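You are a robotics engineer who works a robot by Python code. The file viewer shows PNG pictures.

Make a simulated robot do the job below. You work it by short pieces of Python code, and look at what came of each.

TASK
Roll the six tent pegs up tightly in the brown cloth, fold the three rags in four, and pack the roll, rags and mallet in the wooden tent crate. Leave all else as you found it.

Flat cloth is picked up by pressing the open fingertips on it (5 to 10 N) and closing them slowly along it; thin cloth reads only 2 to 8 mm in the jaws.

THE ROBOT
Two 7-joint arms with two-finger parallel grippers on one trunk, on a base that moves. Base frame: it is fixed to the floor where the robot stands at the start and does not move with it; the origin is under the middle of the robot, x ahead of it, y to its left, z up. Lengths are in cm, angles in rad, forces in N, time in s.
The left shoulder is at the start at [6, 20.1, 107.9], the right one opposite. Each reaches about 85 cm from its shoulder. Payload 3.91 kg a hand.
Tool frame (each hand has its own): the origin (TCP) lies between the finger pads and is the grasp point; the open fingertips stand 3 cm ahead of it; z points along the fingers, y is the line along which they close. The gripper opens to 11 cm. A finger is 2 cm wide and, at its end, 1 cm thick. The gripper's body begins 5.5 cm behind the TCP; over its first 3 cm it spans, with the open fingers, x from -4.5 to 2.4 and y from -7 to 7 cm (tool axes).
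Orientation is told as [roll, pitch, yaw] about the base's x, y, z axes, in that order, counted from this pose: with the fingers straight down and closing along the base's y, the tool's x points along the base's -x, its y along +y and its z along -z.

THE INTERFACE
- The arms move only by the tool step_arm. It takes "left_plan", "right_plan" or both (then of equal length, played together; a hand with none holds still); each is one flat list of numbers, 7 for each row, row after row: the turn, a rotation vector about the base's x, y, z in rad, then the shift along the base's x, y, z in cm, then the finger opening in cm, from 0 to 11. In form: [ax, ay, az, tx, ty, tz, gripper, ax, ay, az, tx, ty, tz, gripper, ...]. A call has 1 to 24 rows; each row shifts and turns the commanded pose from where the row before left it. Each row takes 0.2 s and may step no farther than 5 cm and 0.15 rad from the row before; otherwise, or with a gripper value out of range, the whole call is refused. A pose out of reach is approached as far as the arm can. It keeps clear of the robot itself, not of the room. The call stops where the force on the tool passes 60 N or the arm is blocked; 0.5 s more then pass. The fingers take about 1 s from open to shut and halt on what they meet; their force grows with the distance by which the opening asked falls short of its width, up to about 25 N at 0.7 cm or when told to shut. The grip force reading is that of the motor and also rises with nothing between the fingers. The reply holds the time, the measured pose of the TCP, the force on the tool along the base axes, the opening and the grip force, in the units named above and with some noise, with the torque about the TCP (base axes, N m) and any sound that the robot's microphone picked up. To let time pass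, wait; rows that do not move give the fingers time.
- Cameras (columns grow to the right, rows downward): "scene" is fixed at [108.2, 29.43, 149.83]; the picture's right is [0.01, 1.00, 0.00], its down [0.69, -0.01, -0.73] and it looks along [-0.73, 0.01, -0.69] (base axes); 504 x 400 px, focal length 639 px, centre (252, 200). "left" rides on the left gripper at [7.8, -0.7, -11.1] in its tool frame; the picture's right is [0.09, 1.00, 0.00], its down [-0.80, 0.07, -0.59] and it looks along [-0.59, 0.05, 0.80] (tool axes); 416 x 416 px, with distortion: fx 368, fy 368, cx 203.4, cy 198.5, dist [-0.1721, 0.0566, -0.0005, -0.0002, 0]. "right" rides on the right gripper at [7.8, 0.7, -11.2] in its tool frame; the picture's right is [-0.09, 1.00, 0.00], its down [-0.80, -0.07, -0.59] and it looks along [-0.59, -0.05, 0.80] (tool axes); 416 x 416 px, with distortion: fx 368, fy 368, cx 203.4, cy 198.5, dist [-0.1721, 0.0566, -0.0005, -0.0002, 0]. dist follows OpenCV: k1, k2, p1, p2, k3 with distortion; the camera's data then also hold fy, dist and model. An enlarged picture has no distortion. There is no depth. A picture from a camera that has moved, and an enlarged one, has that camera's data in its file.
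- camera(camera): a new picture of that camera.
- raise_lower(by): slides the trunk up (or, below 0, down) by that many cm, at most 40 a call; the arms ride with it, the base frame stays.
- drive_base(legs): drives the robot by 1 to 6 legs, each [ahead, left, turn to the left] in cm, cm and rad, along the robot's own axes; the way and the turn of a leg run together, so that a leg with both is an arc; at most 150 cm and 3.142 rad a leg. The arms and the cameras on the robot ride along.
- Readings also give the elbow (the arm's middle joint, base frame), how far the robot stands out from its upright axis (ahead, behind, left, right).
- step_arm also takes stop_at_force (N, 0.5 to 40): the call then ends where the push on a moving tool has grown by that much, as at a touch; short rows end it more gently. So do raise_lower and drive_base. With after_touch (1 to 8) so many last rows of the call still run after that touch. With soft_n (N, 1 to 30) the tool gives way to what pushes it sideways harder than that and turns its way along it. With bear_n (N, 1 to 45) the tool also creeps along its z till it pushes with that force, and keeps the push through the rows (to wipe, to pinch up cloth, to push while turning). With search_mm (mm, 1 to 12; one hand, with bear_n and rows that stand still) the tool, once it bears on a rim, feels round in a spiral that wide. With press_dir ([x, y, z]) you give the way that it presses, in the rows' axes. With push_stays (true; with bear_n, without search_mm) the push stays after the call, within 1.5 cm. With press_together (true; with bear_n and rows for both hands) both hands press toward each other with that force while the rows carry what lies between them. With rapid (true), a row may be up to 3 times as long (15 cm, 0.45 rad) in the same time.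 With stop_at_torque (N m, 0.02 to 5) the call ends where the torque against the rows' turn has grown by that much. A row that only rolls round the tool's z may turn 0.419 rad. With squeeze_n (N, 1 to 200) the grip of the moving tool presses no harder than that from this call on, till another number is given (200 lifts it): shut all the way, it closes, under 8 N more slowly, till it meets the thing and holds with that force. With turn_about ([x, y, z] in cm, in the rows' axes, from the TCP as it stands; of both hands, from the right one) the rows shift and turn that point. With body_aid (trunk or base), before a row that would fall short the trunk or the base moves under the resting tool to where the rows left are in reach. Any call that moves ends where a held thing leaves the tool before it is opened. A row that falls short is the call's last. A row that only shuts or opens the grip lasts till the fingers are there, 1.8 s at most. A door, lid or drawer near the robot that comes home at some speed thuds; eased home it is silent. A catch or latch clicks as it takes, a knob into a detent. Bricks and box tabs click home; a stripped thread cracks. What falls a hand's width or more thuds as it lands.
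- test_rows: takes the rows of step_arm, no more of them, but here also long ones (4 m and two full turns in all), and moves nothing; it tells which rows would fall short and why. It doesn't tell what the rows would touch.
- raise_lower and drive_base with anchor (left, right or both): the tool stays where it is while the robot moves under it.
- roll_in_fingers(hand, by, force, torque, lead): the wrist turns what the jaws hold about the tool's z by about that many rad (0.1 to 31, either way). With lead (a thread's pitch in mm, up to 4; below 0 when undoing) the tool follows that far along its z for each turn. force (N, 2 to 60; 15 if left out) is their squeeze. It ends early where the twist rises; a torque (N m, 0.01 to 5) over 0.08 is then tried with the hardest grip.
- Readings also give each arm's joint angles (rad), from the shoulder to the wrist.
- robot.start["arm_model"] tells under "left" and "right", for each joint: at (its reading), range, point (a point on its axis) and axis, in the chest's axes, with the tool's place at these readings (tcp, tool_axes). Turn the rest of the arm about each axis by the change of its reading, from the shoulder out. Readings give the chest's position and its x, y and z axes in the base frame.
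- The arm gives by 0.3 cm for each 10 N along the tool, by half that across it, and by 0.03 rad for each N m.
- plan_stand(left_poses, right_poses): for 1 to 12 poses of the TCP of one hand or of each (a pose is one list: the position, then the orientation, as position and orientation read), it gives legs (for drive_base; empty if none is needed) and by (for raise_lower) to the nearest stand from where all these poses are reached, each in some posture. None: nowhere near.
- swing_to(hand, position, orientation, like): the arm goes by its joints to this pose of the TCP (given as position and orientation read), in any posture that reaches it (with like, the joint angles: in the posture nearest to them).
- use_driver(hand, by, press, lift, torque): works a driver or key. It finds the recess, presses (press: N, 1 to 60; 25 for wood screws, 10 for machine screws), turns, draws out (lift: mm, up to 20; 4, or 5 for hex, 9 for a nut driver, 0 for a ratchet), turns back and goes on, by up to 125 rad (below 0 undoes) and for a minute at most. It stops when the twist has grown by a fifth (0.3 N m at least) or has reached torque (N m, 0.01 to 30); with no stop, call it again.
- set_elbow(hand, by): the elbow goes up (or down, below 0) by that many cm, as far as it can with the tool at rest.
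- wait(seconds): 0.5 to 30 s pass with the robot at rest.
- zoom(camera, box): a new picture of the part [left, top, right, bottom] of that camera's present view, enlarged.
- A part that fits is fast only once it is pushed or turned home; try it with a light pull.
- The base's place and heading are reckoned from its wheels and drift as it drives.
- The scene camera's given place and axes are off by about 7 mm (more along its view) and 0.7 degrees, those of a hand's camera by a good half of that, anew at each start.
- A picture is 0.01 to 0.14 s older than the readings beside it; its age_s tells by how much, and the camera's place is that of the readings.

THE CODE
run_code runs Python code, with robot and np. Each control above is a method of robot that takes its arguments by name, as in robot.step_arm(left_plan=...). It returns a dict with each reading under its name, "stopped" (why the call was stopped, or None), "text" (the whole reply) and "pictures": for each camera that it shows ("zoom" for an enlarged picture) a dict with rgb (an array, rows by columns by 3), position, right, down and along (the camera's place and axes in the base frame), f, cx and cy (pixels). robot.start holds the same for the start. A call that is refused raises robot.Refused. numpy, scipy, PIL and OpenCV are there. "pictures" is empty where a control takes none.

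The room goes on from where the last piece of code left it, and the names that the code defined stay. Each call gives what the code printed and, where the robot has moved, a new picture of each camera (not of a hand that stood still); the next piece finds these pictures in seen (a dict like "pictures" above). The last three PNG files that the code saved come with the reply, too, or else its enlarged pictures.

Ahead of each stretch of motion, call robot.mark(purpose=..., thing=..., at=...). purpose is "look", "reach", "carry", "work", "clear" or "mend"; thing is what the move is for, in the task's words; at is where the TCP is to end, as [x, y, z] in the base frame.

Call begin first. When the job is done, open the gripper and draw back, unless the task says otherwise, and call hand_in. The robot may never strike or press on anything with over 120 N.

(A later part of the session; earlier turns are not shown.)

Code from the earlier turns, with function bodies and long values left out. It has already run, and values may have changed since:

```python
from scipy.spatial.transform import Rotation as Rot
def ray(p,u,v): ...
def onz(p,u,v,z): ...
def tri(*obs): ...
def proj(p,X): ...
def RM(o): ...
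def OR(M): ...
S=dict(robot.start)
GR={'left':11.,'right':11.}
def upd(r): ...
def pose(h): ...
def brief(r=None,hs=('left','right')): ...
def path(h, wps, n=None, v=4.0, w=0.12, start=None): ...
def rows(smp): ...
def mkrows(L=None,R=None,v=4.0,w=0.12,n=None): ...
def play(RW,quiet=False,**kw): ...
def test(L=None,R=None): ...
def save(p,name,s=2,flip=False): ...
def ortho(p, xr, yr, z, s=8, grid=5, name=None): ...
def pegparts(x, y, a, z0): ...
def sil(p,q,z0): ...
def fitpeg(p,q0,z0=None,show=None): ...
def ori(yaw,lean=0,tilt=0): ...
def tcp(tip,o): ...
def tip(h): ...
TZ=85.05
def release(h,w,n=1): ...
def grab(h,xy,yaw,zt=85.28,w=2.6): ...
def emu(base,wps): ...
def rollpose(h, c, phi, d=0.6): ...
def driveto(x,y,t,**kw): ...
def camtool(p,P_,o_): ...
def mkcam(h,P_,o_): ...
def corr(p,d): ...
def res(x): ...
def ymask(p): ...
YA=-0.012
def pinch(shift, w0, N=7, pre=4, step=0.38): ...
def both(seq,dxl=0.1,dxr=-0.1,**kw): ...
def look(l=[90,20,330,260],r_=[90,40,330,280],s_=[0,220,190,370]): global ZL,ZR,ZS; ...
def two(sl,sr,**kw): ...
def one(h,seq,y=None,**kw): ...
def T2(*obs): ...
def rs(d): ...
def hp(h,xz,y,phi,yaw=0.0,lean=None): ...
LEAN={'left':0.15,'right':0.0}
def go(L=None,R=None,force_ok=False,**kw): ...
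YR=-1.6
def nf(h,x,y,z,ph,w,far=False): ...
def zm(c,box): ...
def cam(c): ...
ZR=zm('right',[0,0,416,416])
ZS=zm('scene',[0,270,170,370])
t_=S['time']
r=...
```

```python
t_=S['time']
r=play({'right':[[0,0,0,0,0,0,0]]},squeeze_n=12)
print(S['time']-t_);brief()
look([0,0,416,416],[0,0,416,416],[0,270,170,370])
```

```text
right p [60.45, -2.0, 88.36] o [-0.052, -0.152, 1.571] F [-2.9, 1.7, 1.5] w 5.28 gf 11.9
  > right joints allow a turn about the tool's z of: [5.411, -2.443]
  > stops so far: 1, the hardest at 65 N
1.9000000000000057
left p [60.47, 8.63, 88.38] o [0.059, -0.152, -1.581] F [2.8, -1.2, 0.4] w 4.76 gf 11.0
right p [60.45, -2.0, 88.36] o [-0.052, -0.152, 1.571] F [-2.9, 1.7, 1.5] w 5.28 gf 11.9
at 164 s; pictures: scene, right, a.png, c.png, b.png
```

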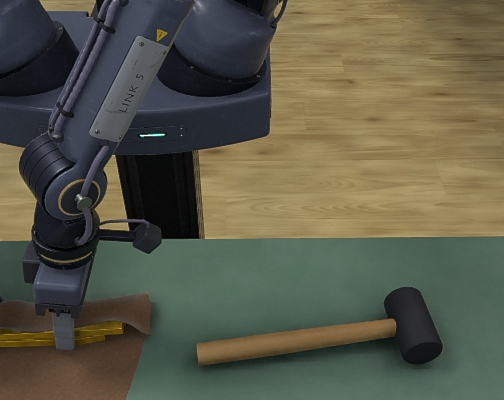

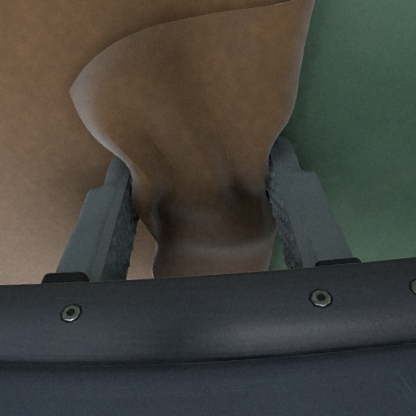

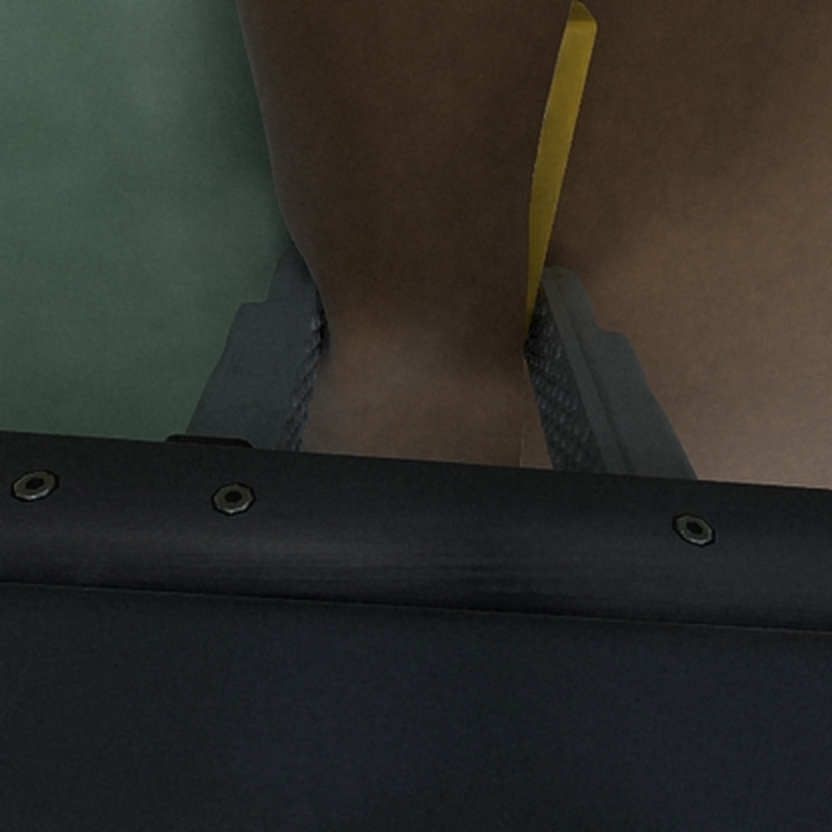

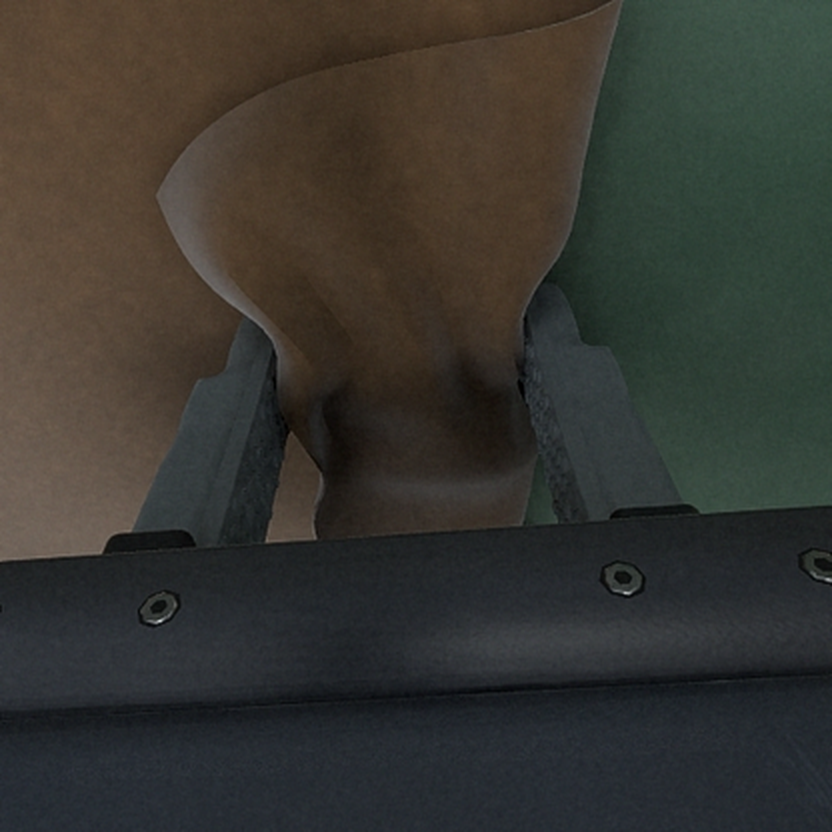

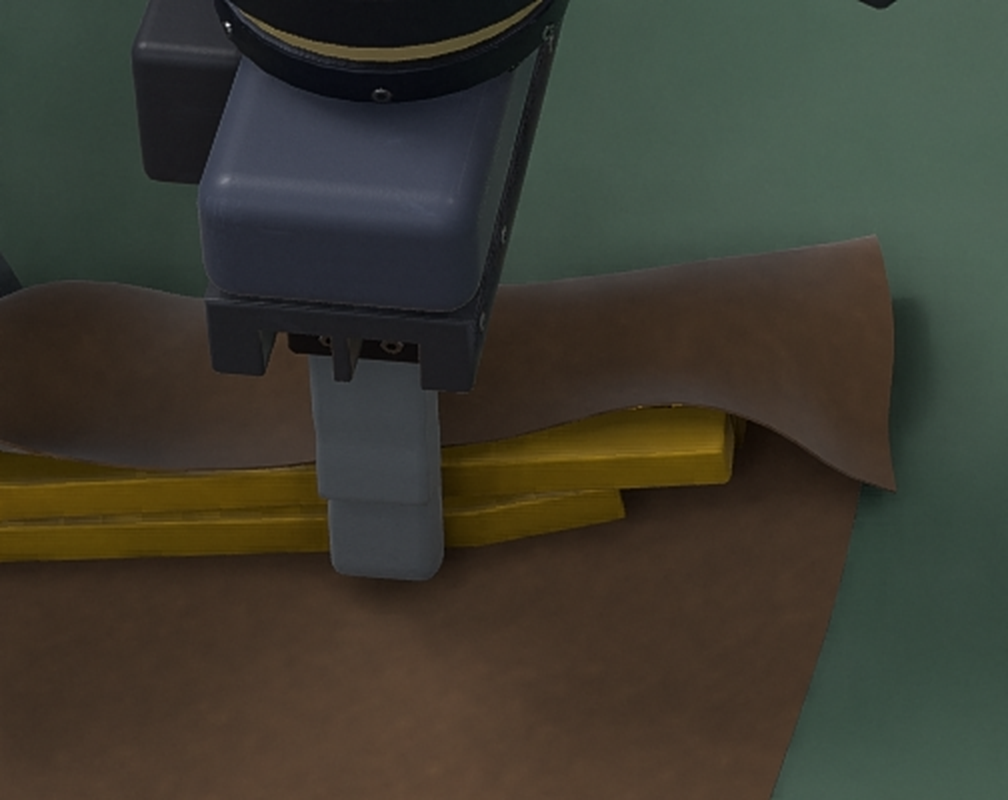

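```python
YH={'left':8.2,'right':-1.57}
def bp(h,C,ph,a,d,w):
    t=np.array(C,float)+a*np.array([np.cos(ph),-np.sin(ph)])+d*np.array([-np.sin(ph),-np.cos(ph)])
    return (*hp(h,t,YH[h],ph,YA),w)
def hstate(h,C):
    P_,o_=pose(h);M=RM(o_);t=tip(h);ph=np.arctan2(-M[0,2],-M[2,2]);e=t[[0,2]]-np.array(C)
    return ph,e@[np.cos(ph),-np.sin(ph)],e@[-np.sin(ph),-np.cos(ph)]
def stroke(C0,dth,zs,xs=None,**kw):
    # turn both hands about the roll's centre; zs: centre heights at equal angle steps
    W={};n=len(zs)
    for h in('left','right'):
        ph,a,d=hstate(h,C0)
        W[h]=[bp(h,(C0[0] if xs is None else xs[i],zs[i]),ph+dth*(i+1)/n,a,d,0) for i in range(n)]
    return go(L=W['left'],R=W['right'],**kw)
C=(60.6,86.3)
print([hstate(h,C) for h in('left','right')])
GR['left']=0
robot.mark(purpose="work",thing="brown cloth",at=[62.4,8.6,90.2])
r=stroke(C,1.08,[87.0,87.6,88.15,88.6,88.95,89.2],v=1.2,w=0.09)
C=(60.6,89.2)
print([hstate(h,C) for h in('left','right')])
look([0,0,416,416],[0,0,416,416],[0,250,190,400])
```

```text
[(np.float64(-0.05812589798367453), np.float64(-0.008946652462734664), np.float64(0.8812193669274075)), (np.float64(-0.052574315817095645), np.float64(-0.04153953854937127), np.float64(0.9004636147239999))]
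left p [62.35, 8.68, 90.28] o [-1.032, -0.08, -1.459] F [-1.1, -1.5, -2.7] w 4.76 gf 11.9
right p [62.36, -2.03, 90.32] o [1.033, -0.077, 1.433] F [-0.7, 1.1, 0.7] w 5.19 gf 10.2
  > left joints allow a turn about the tool's z of: [2.094, -4.189]
  > right joints allow a turn about the tool's z of: [4.538, -1.92]
  > stops so far: 1, the hardest at 65 N
[(np.float64(1.0282771067534966), np.float64(-0.021407147586962227), np.float64(0.9155999905266105)), (np.float64(1.0272900477196019), np.float64(-0.04844205713311723), np.float64(0.8772130016508652))]
at 168 s; pictures: scene, right, left, a.png, c.png, b.png
```

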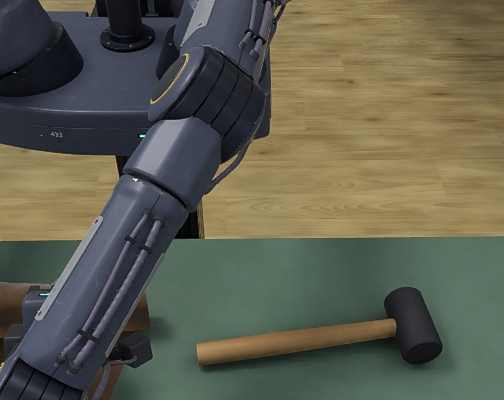

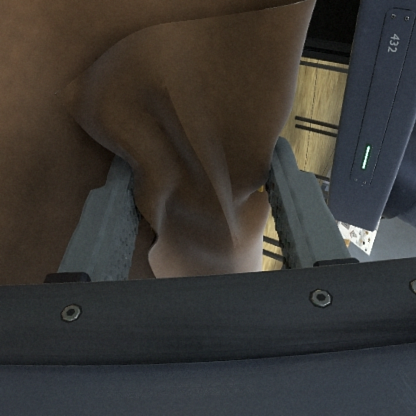

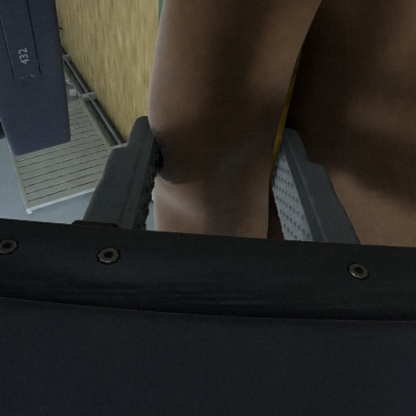

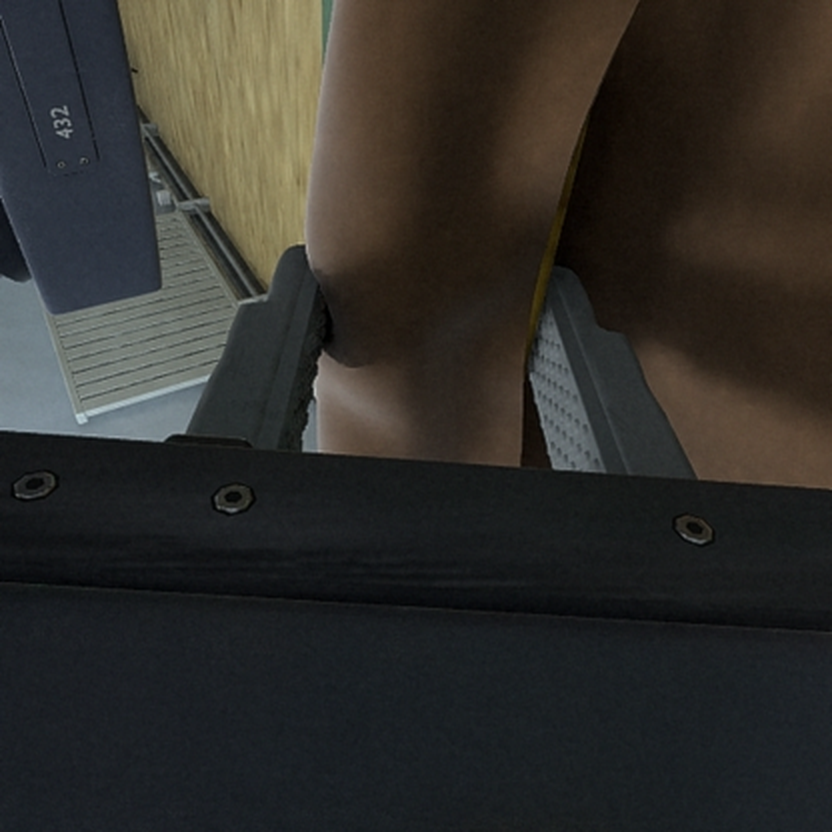

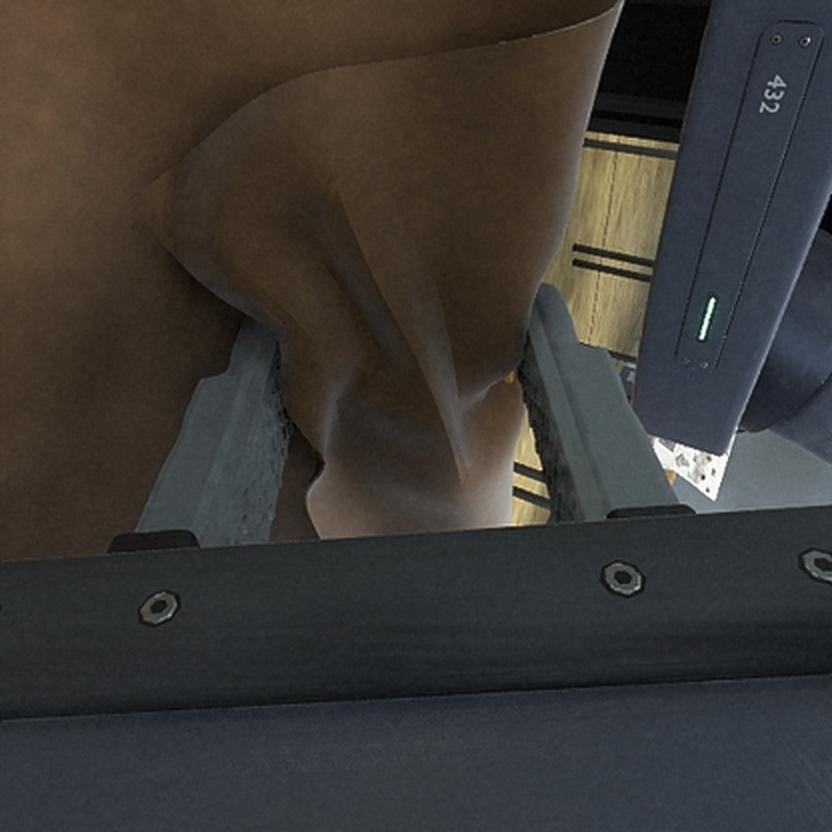

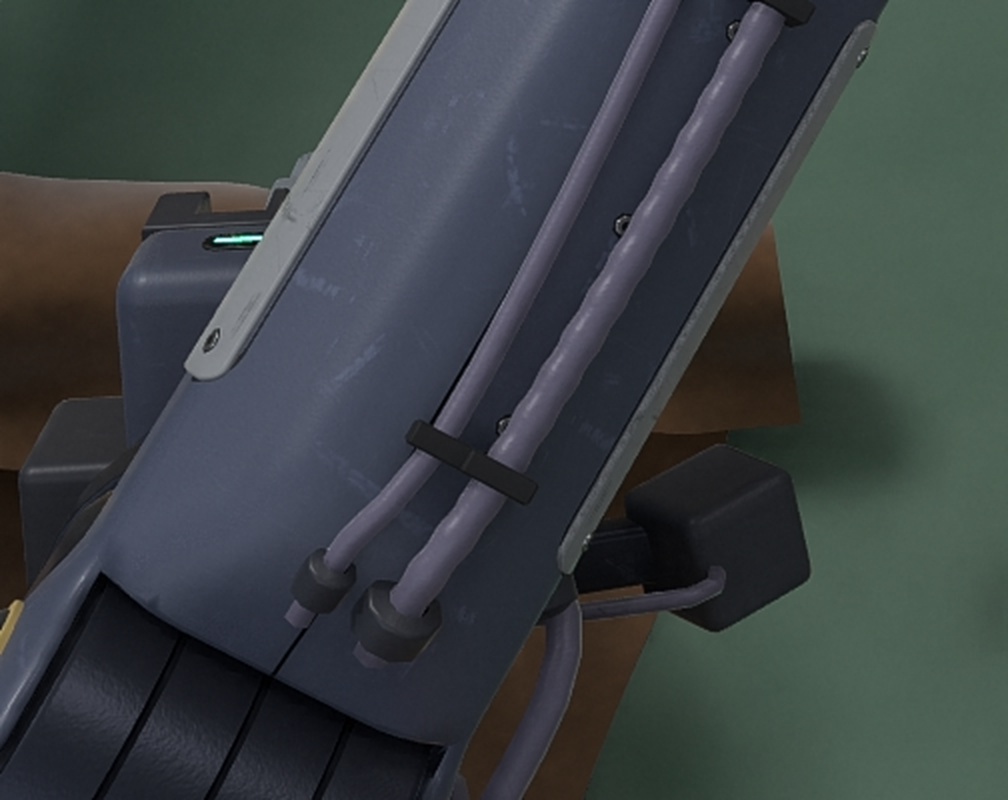

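```python
def swingback(h,C,ph2,a2,d2,w2,wmid=8.0,dmid=-1.8,**kw):
    ph,a,d=hstate(h,C);w=S[h+'_gripper_width'];k=h[0].upper()
    go(**{k:[bp(h,C,ph,a-0.45,d,w+1.4)]},n=3,quiet=True)
    W=[bp(h,C,ph,a-0.5,-0.9,w+1.6),bp(h,C,ph-0.12,-0.3,dmid,max(w+2,wmid-1))]
    for f in np.linspace(0.25,0.85,4): W.append(bp(h,C,ph+(ph2-ph)*f,a2*f,dmid,wmid))
    W.append(bp(h,C,ph2,a2,dmid+0.6,(wmid+w2)/2))
    go(**{k:W},v=1.3,w=0.14,quiet=True)
    return W
def enter(h,C,ph2,a2,d2,w2):
    return go(**{h[0].upper():[bp(h,C,ph2,a2,d2,w2)]},v=0.6,stop_at_force=5)
robot.mark(purpose="work",thing="brown cloth",at=[60.2,8.6,90])
swingback('left',C,-0.49,0.5,2.0,6.4);brief()
look([0,0,416,416],[0,0,416,416],[0,250,190,400])
```

```text
left p [59.07, 8.64, 93.13] o [0.49, -0.134, -1.655] F [1.8, -0.6, -0.6] w 7.22 gf 0.1
right p [62.32, -2.08, 90.27] o [1.03, -0.07, 1.431] F [-0.1, -0.6, -1.1] w 5.13 gf 12.2
at 173 s; pictures: scene, left, a.png, c.png, b.png
```

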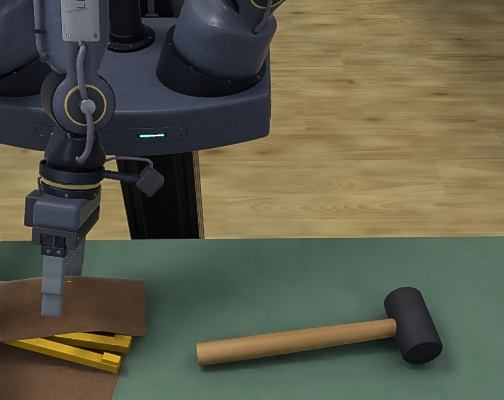

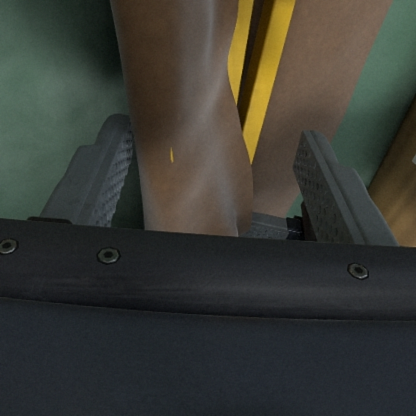

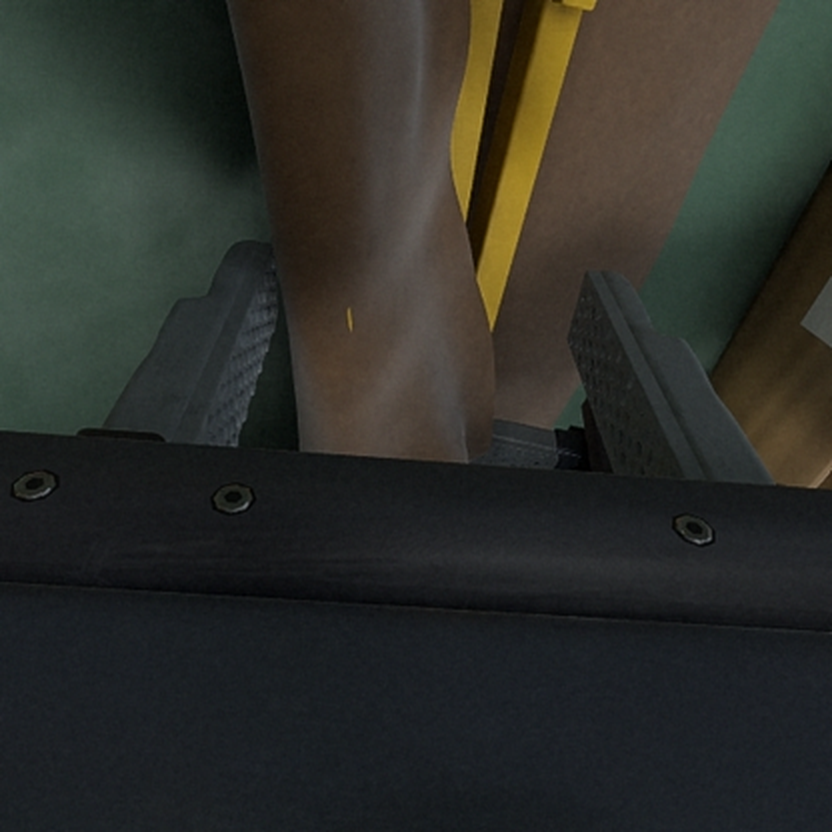

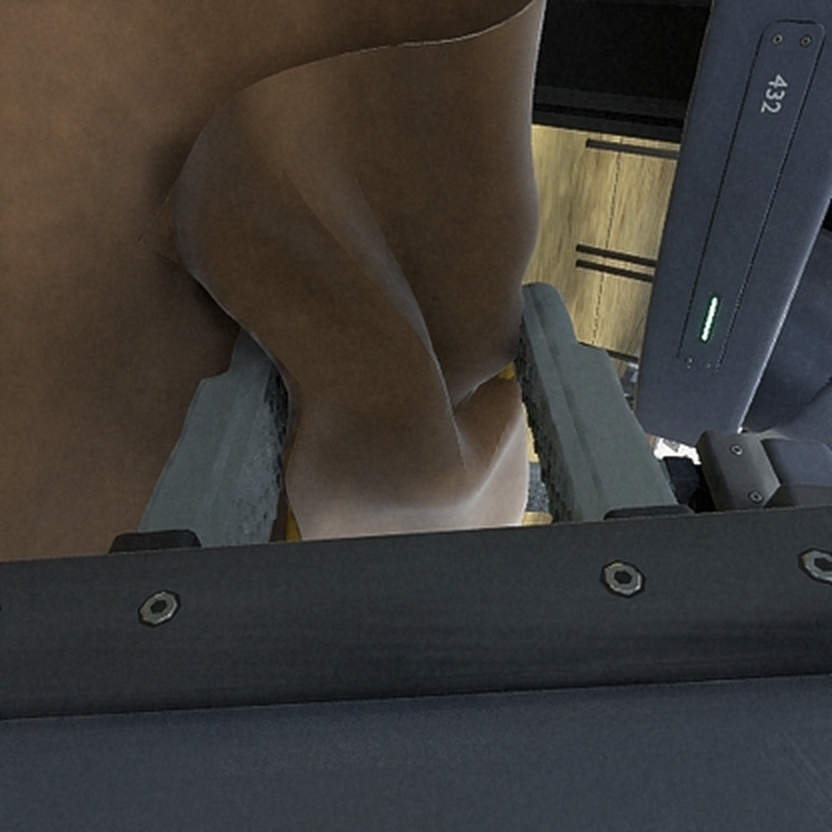

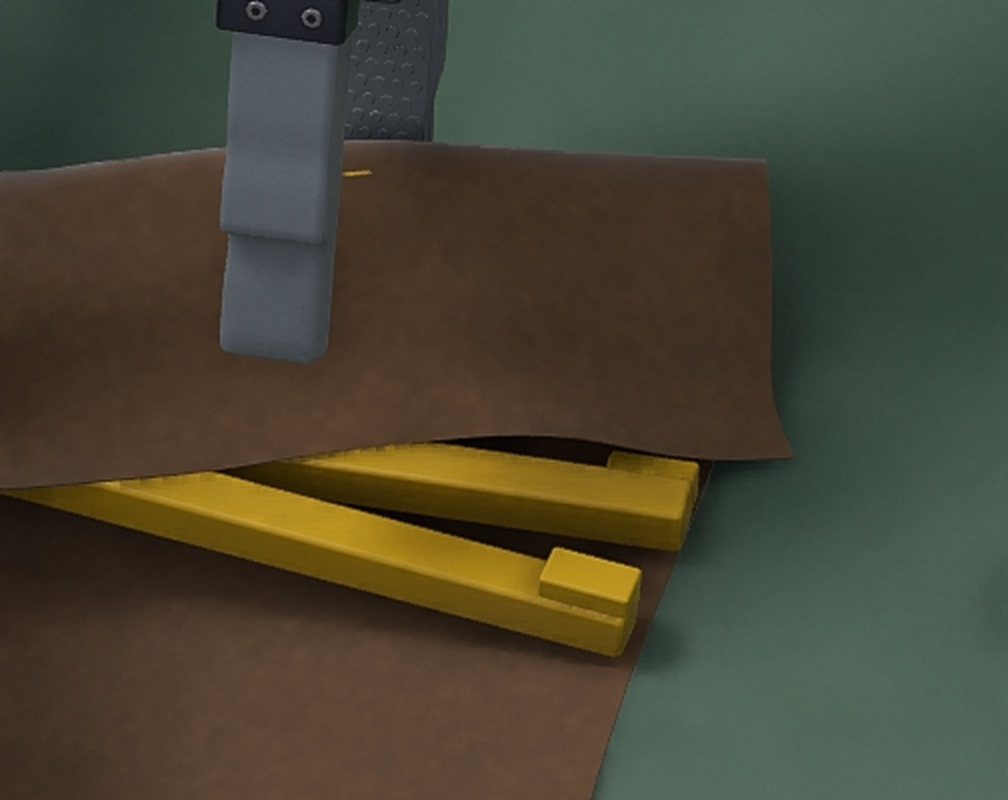

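```python
ZS=zm('scene',[0,250,190,400]);ZL=zm('left',[0,0,416,416])
ortho(ZS,(52,76),(-2,22),TZ+.1,34,grid=1,name='b');ortho(ZL,(52,82),(-8,22),TZ+.1,28,grid=1,name='a')
for z_ in(86.2,86.7):print(onz(ZS,640/2,572/2,z_),onz(ZS,690/2,478/2,z_),onz(ZS,130/2,485/2,z_))
print(T2((ZL,350,318),(ZS,357,174)))
```

```text
[65.64  15.127 86.2  ] [63.181 15.935 86.2  ] [63.13   3.313 86.2  ]
[65.972 15.239 86.7  ] [63.531 16.041 86.7  ] [63.481  3.517 86.7  ]
(array([58.124,  8.399, 90.95 ]), [0.02, 0.02])
at 176 s; pictures: b.png, a.png
```

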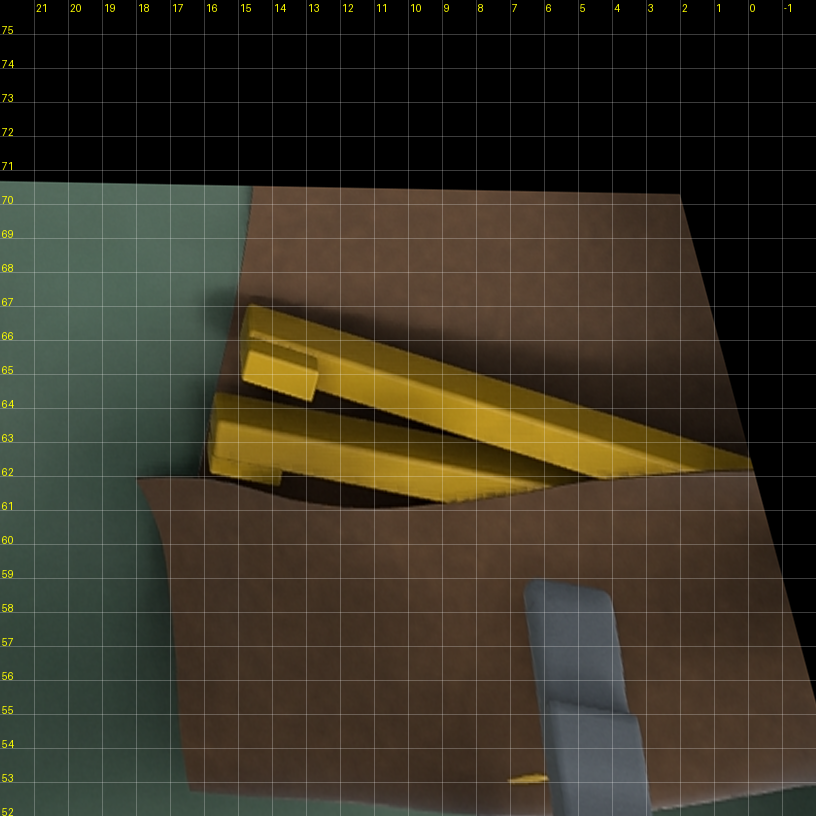

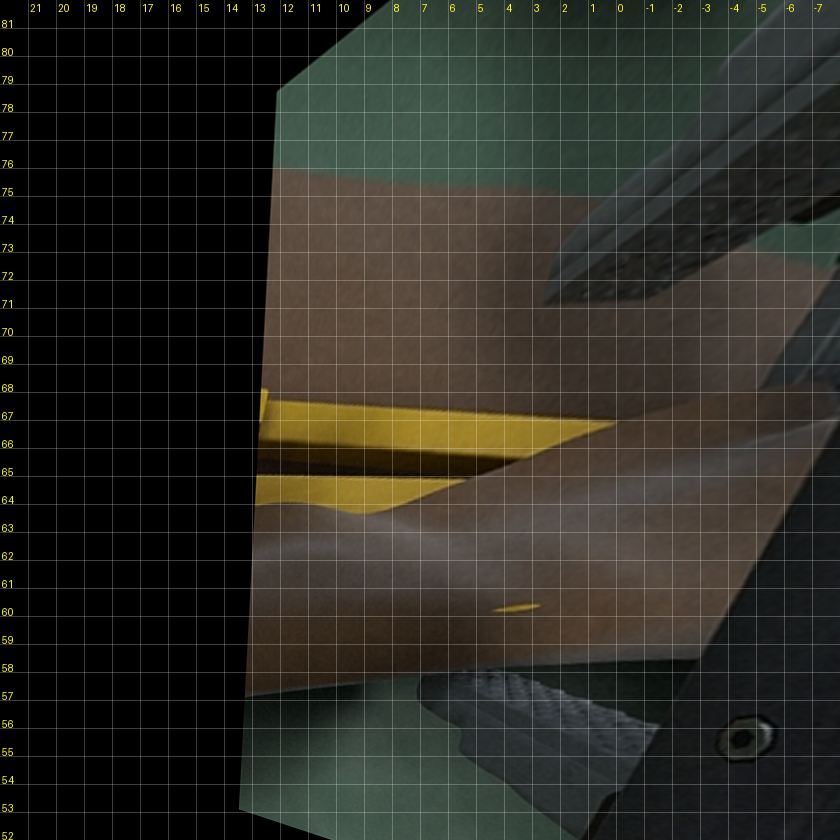

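```python
def plane(p_,a,b):
    o,d1=ray(p_,a[0]/2,a[1]/2);_,d2=ray(p_,b[0]/2,b[1]/2);n=np.cross(d1,d2);n/=np.linalg.norm(n);return n,n@o
def line_at(pl1,pl2,y):
    A_=np.array([pl1[0],pl2[0],[0,1,0]]);return np.linalg.solve(A_,[pl1[1],pl2[1],y])
a1=plane(ZL,(580,20),(492,330));b1=plane(ZS,(620,625),(110,487))
a2=plane(ZL,(502,5),(467,225));b2=plane(ZS,(686,510),(310,460))
for y in(14,11,9.2,7.2,3,-1.5):print(y,line_at(a1,b1,y),line_at(a2,b2,y))
# flap edge
for uv in((640,445),(500,436),(300,459),(100,484)):
    print([ (onz(ZS,uv[0]/2,uv[1]/2,z_).round(1), (2*proj(ZL,onz(ZS,uv[0]/2,uv[1]/2,z_))[0][0]).round(0)) for z_ in(86.5,87.5,88.5)])
print(ZL['position'])
```

```text
14 [66.795 14.    86.357] [63.952 14.    86.588]
11 [66.136 11.    86.872] [63.681 11.    86.969]
9.2 [65.741  9.2   87.181] [63.518  9.2   87.198]
7.2 [65.302  7.2   87.524] [63.337  7.2   87.453]
3 [64.38   3.    88.245] [62.958  3.    87.987]
-1.5 [63.393 -1.5   89.017] [62.551 -1.5   88.559]
[(array([62.5, 14.8, 86.5]), array([456., -73.])), (array([63.2, 15. , 87.5]), array([510., -75.])), (array([63.9, 15.2, 88.5]), array([568., -78.]))]
[(array([62.2, 11.5, 86.5]), array([429.,  81.])), (array([62.9, 11.8, 87.5]), array([475.,  81.])), (array([63.6, 12.1, 88.5]), array([525.,  82.]))]
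[(array([62.7,  7.1, 86.5]), array([431., 230.])), (array([63.4,  7.5, 87.5]), array([469., 232.])), (array([64.1,  7.8, 88.5]), array([510., 235.]))]
[(array([63.3,  2.8, 86.5]), array([433., 334.])), (array([64. ,  3.2, 87.5]), array([466., 338.])), (array([64.7,  3.6, 88.5]), array([501., 341.]))]
[ 53.48   17.874 101.538]
at 176 s; pictures: none, as the robot has not moved
```

```python
robot.mark(purpose="mend",thing="tent pegs",at=[60.5,7.1,88.5])
LEAN['left']=0.3;YH['left']=6.2
W=[(*hp('left',(60.6,91.0),7.2,-0.3,YA,0.22),10),(*hp('left',(60.6,90.0),6.2,-0.05,YA),11)]
test(L=W+[(*hp('left',(60.6,85.6),6.2,-0.05,YA),11)])
r=go(L=W,v=1.2,w=0.1,n=5,quiet=True)
r=go(L=[(*hp('left',(60.6,85.65),6.2,-0.05,YA),11)],v=0.5,stop_at_force=3)
print(tip('left'))
look([0,0,416,416],[0,0,416,416],[0,250,190,400])
```

```text
every row is in reach
left p [60.54, 7.12, 88.54] o [0.056, -0.298, -1.597] F [0.2, -0.2, -0.8] w 10.99 gf 0.0
  > left joints allow a turn about the tool's z of: [2.618, -5.061]
  > stops so far: 1, the hardest at 65 N
[60.685  6.236 85.677]
at 181 s; pictures: scene, left, a.png, c.png, b.png
```

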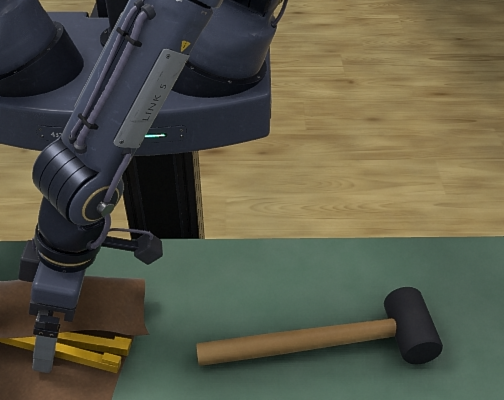

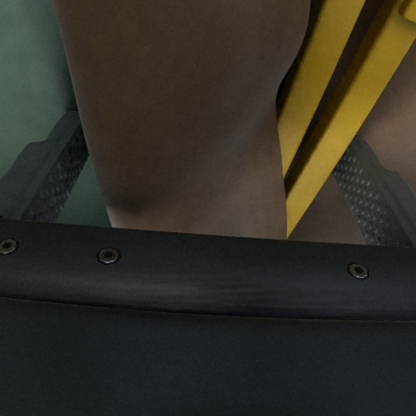

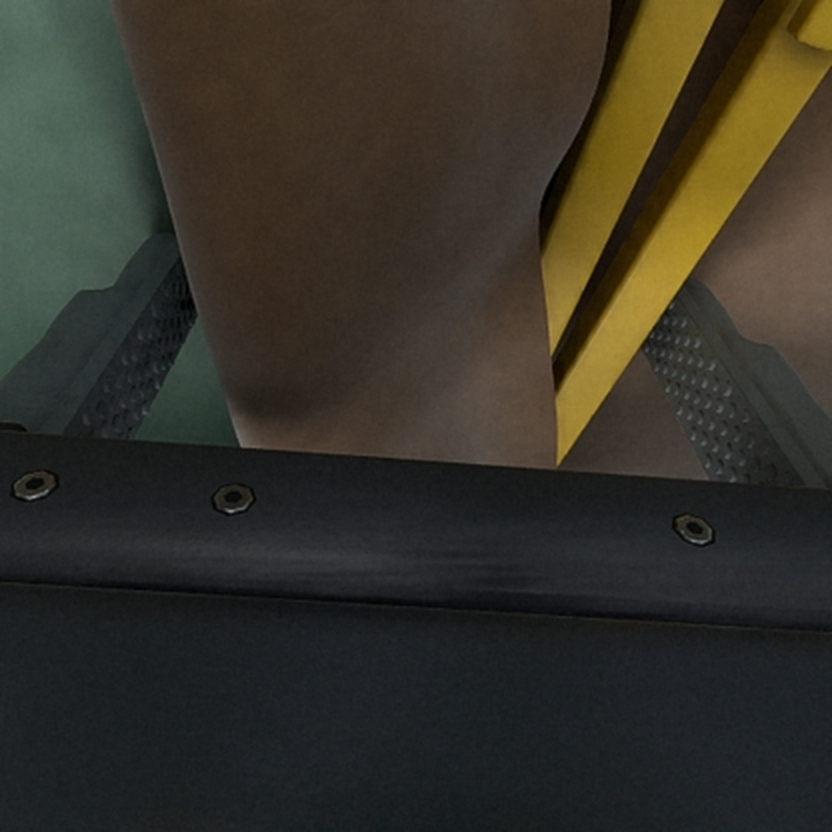

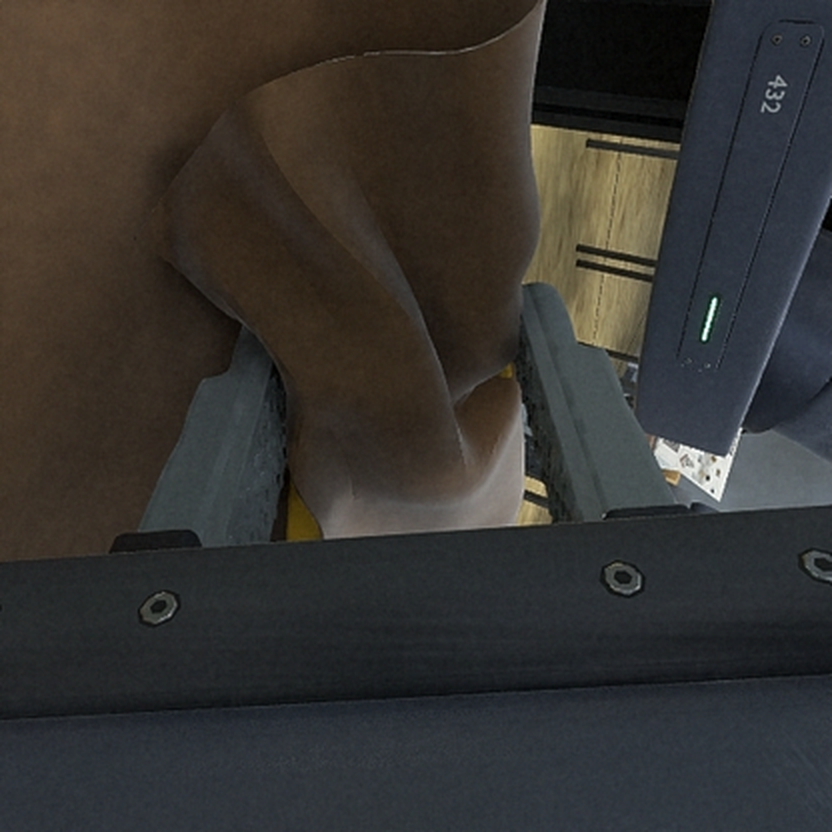

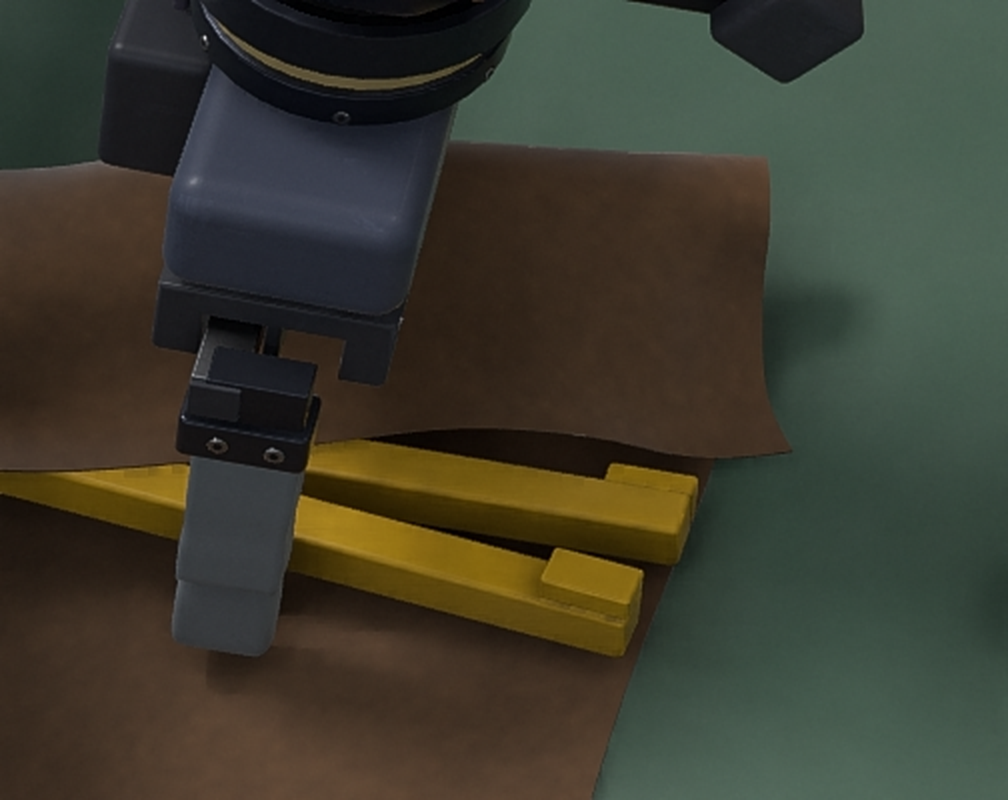

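```python
def samples(h,W):
    P_,o_=pose(h);return [(P_,Rot.from_matrix(RM(o_)),GR[h])]+[(np.array(a,float),Rot.from_matrix(RM(b)),g) for a,b,g in W]
def sync(L=None,R=None,**kw):
    return play({h:rows(samples(h,W)) for h,W in(('left',L),('right',R)) if W is not None},**kw)
ph,a,d=hstate('right',C);print(ph,a,d)
TH=np.linspace(62,0,15)[1:]
Cx=np.interp(TH,[0,15,30,45,62],[56.9,57.6,58.4,59.3,60.6]);Cz=np.interp(TH,[0,10,20,30,41,52,62],[86.36,87.0,87.6,88.15,88.6,88.95,89.15])
fx=np.interp(TH,[0,15,30,45,62],[61.3,62.3,63.4,64.5,66.2])
WR=[bp('right',(x,z_),ph-np.radians(62-t),a,d,0) for x,z_,t in zip(Cx,Cz,TH)]
WL=[(*hp('left',(x-5.5,85.62),6.2,-0.05,YA),11) for x in fx]
r=sync(WL,WR,stop_at_force=8)
look([0,0,416,416],[0,0,416,416],[0,240,190,390])
```

```text
1.0241209661319537 -0.028456142803736168 0.932928783079582
left p [55.72, 7.07, 88.46] o [0.047, -0.298, -1.602] F [0.3, -0.3, -0.7] w 10.99 gf 0.0
right p [56.76, -2.01, 88.7] o [-0.054, -0.157, 1.573] F [-1.6, 0.9, 6.9] w 5.1 gf 10.6
  > left joints allow a turn about the tool's z of: [2.793, -5.236]
  > right joints allow a turn about the tool's z of: [5.585, -2.618]
  > stops so far: 1, the hardest at 65 N
at 188 s; pictures: scene, right, left, a.png, c.png, b.png
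```

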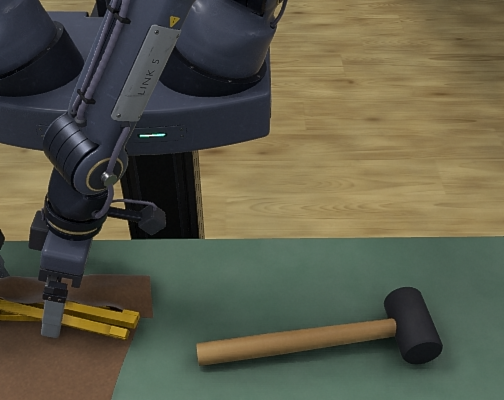

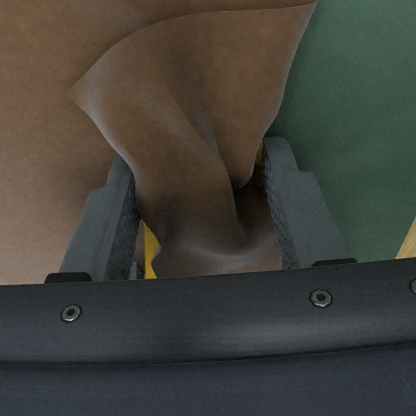

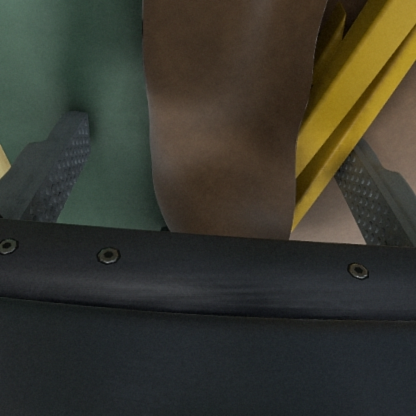

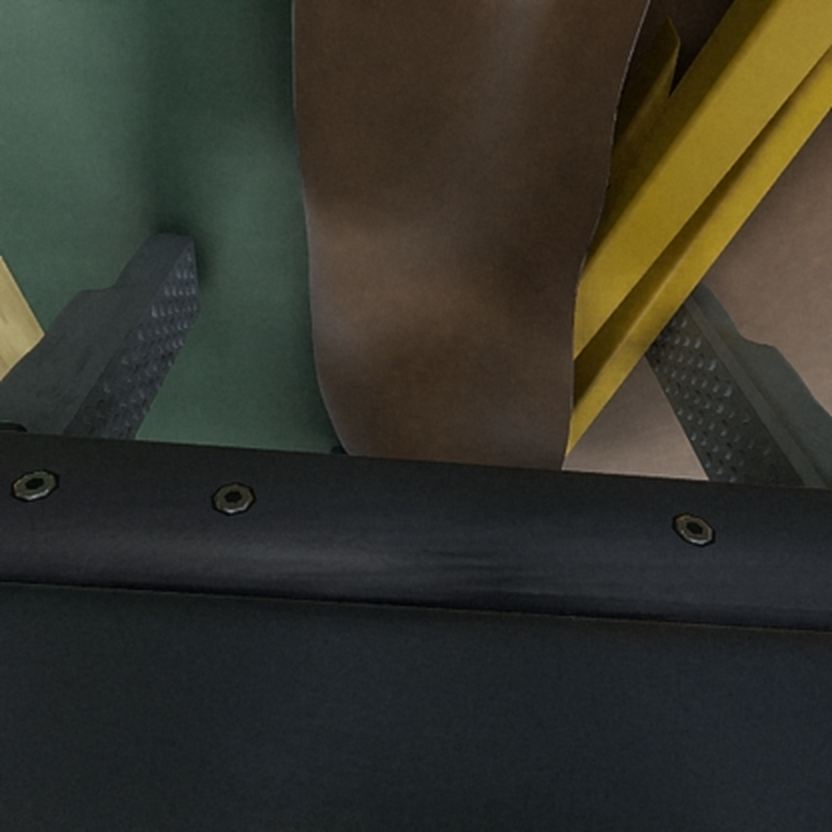

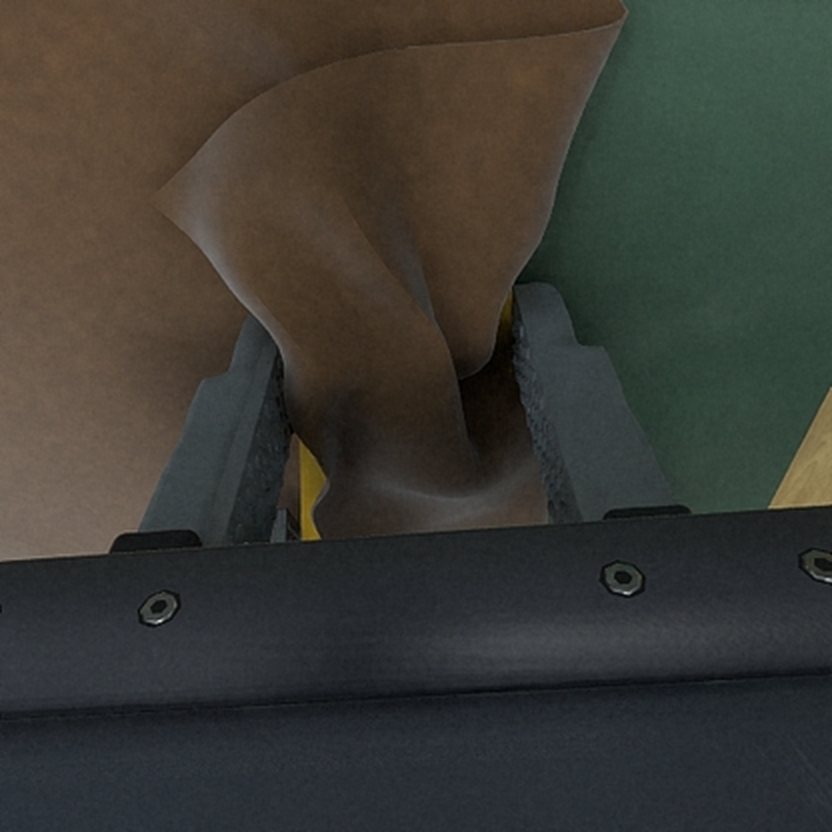

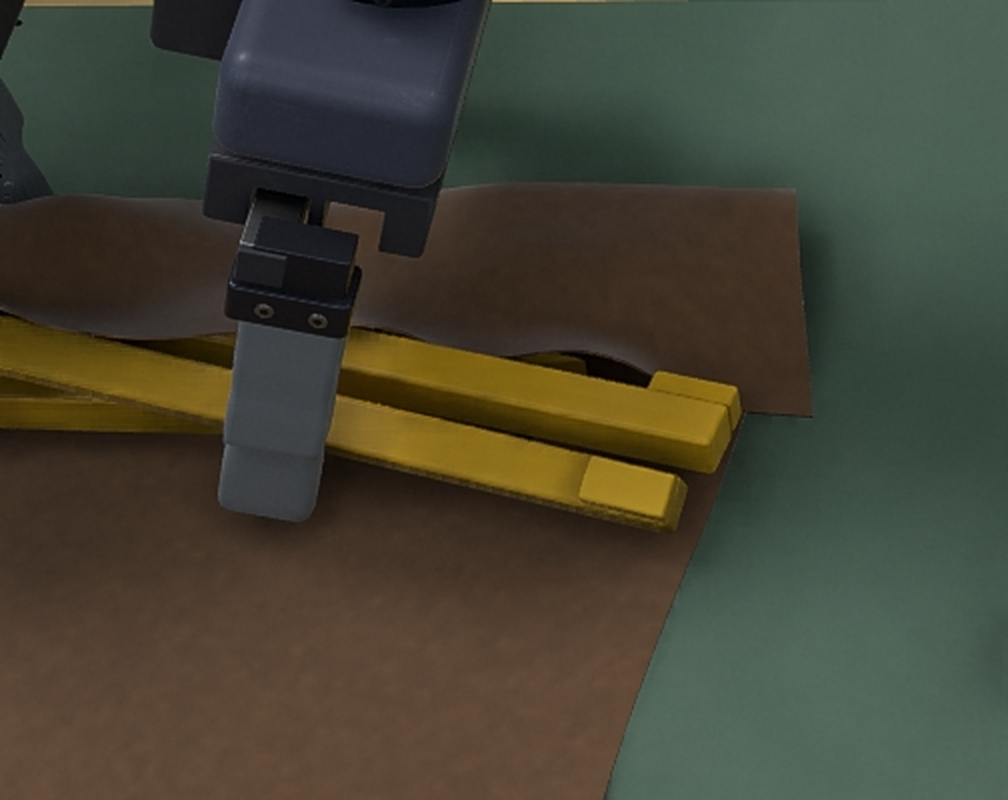

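```python
r=sync(L=[(*hp('left',(56.4,85.58),6.2,-0.05,YA),9.4),(*hp('left',(57.05,85.55),6.2,-0.05,YA),7.6)],R=[(pose('right')[0]+[0,0,.15],pose('right')[1],0),(pose('right')[0]+[0,0,.3],pose('right')[1],0)])
r=sync(L=[(*hp('left',(57.0,85.52),6.2,-0.05,YA),0)],squeeze_n=12)
r=upd(robot.wait(seconds=0.6));brief(r)
look([0,0,416,416],[0,0,416,416],[0,240,190,390])
```

```text
left p [56.87, 7.11, 88.46] o [0.052, -0.304, -1.599] F [0.4, -0.2, -0.6] w 9.02 gf 0.3
right p [56.77, -2.02, 88.73] o [-0.054, -0.154, 1.571] F [-0.5, -0.1, 0.1] w 5.1 gf 11.5
  > left joints allow a turn about the tool's z of: [2.793, -5.236]
  > right joints allow a turn about the tool's z of: [5.585, -2.618]
  > stops so far: 1, the hardest at 65 N
left p [56.85, 7.04, 88.35] o [0.054, -0.3, -1.6] F [0.1, -0.4, 1.7] w 5.89 gf 0.0
  > left joints allow a turn about the tool's z of: [2.793, -5.236]
  > stops so far: 1, the hardest at 65 N
left p [56.85, 7.02, 88.33] o [0.056, -0.297, -1.597] F [0.7, 0.9, 1.4] w 4.99 gf 8.4
right p [56.77, -2.02, 88.74] o [-0.056, -0.154, 1.571] F [0.3, -0.8, 1.4] w 5.13 gf 12.0
  > stops so far: 1, the hardest at 65 N
at 194 s; pictures: scene, left, a.png, c.png, b.png
```

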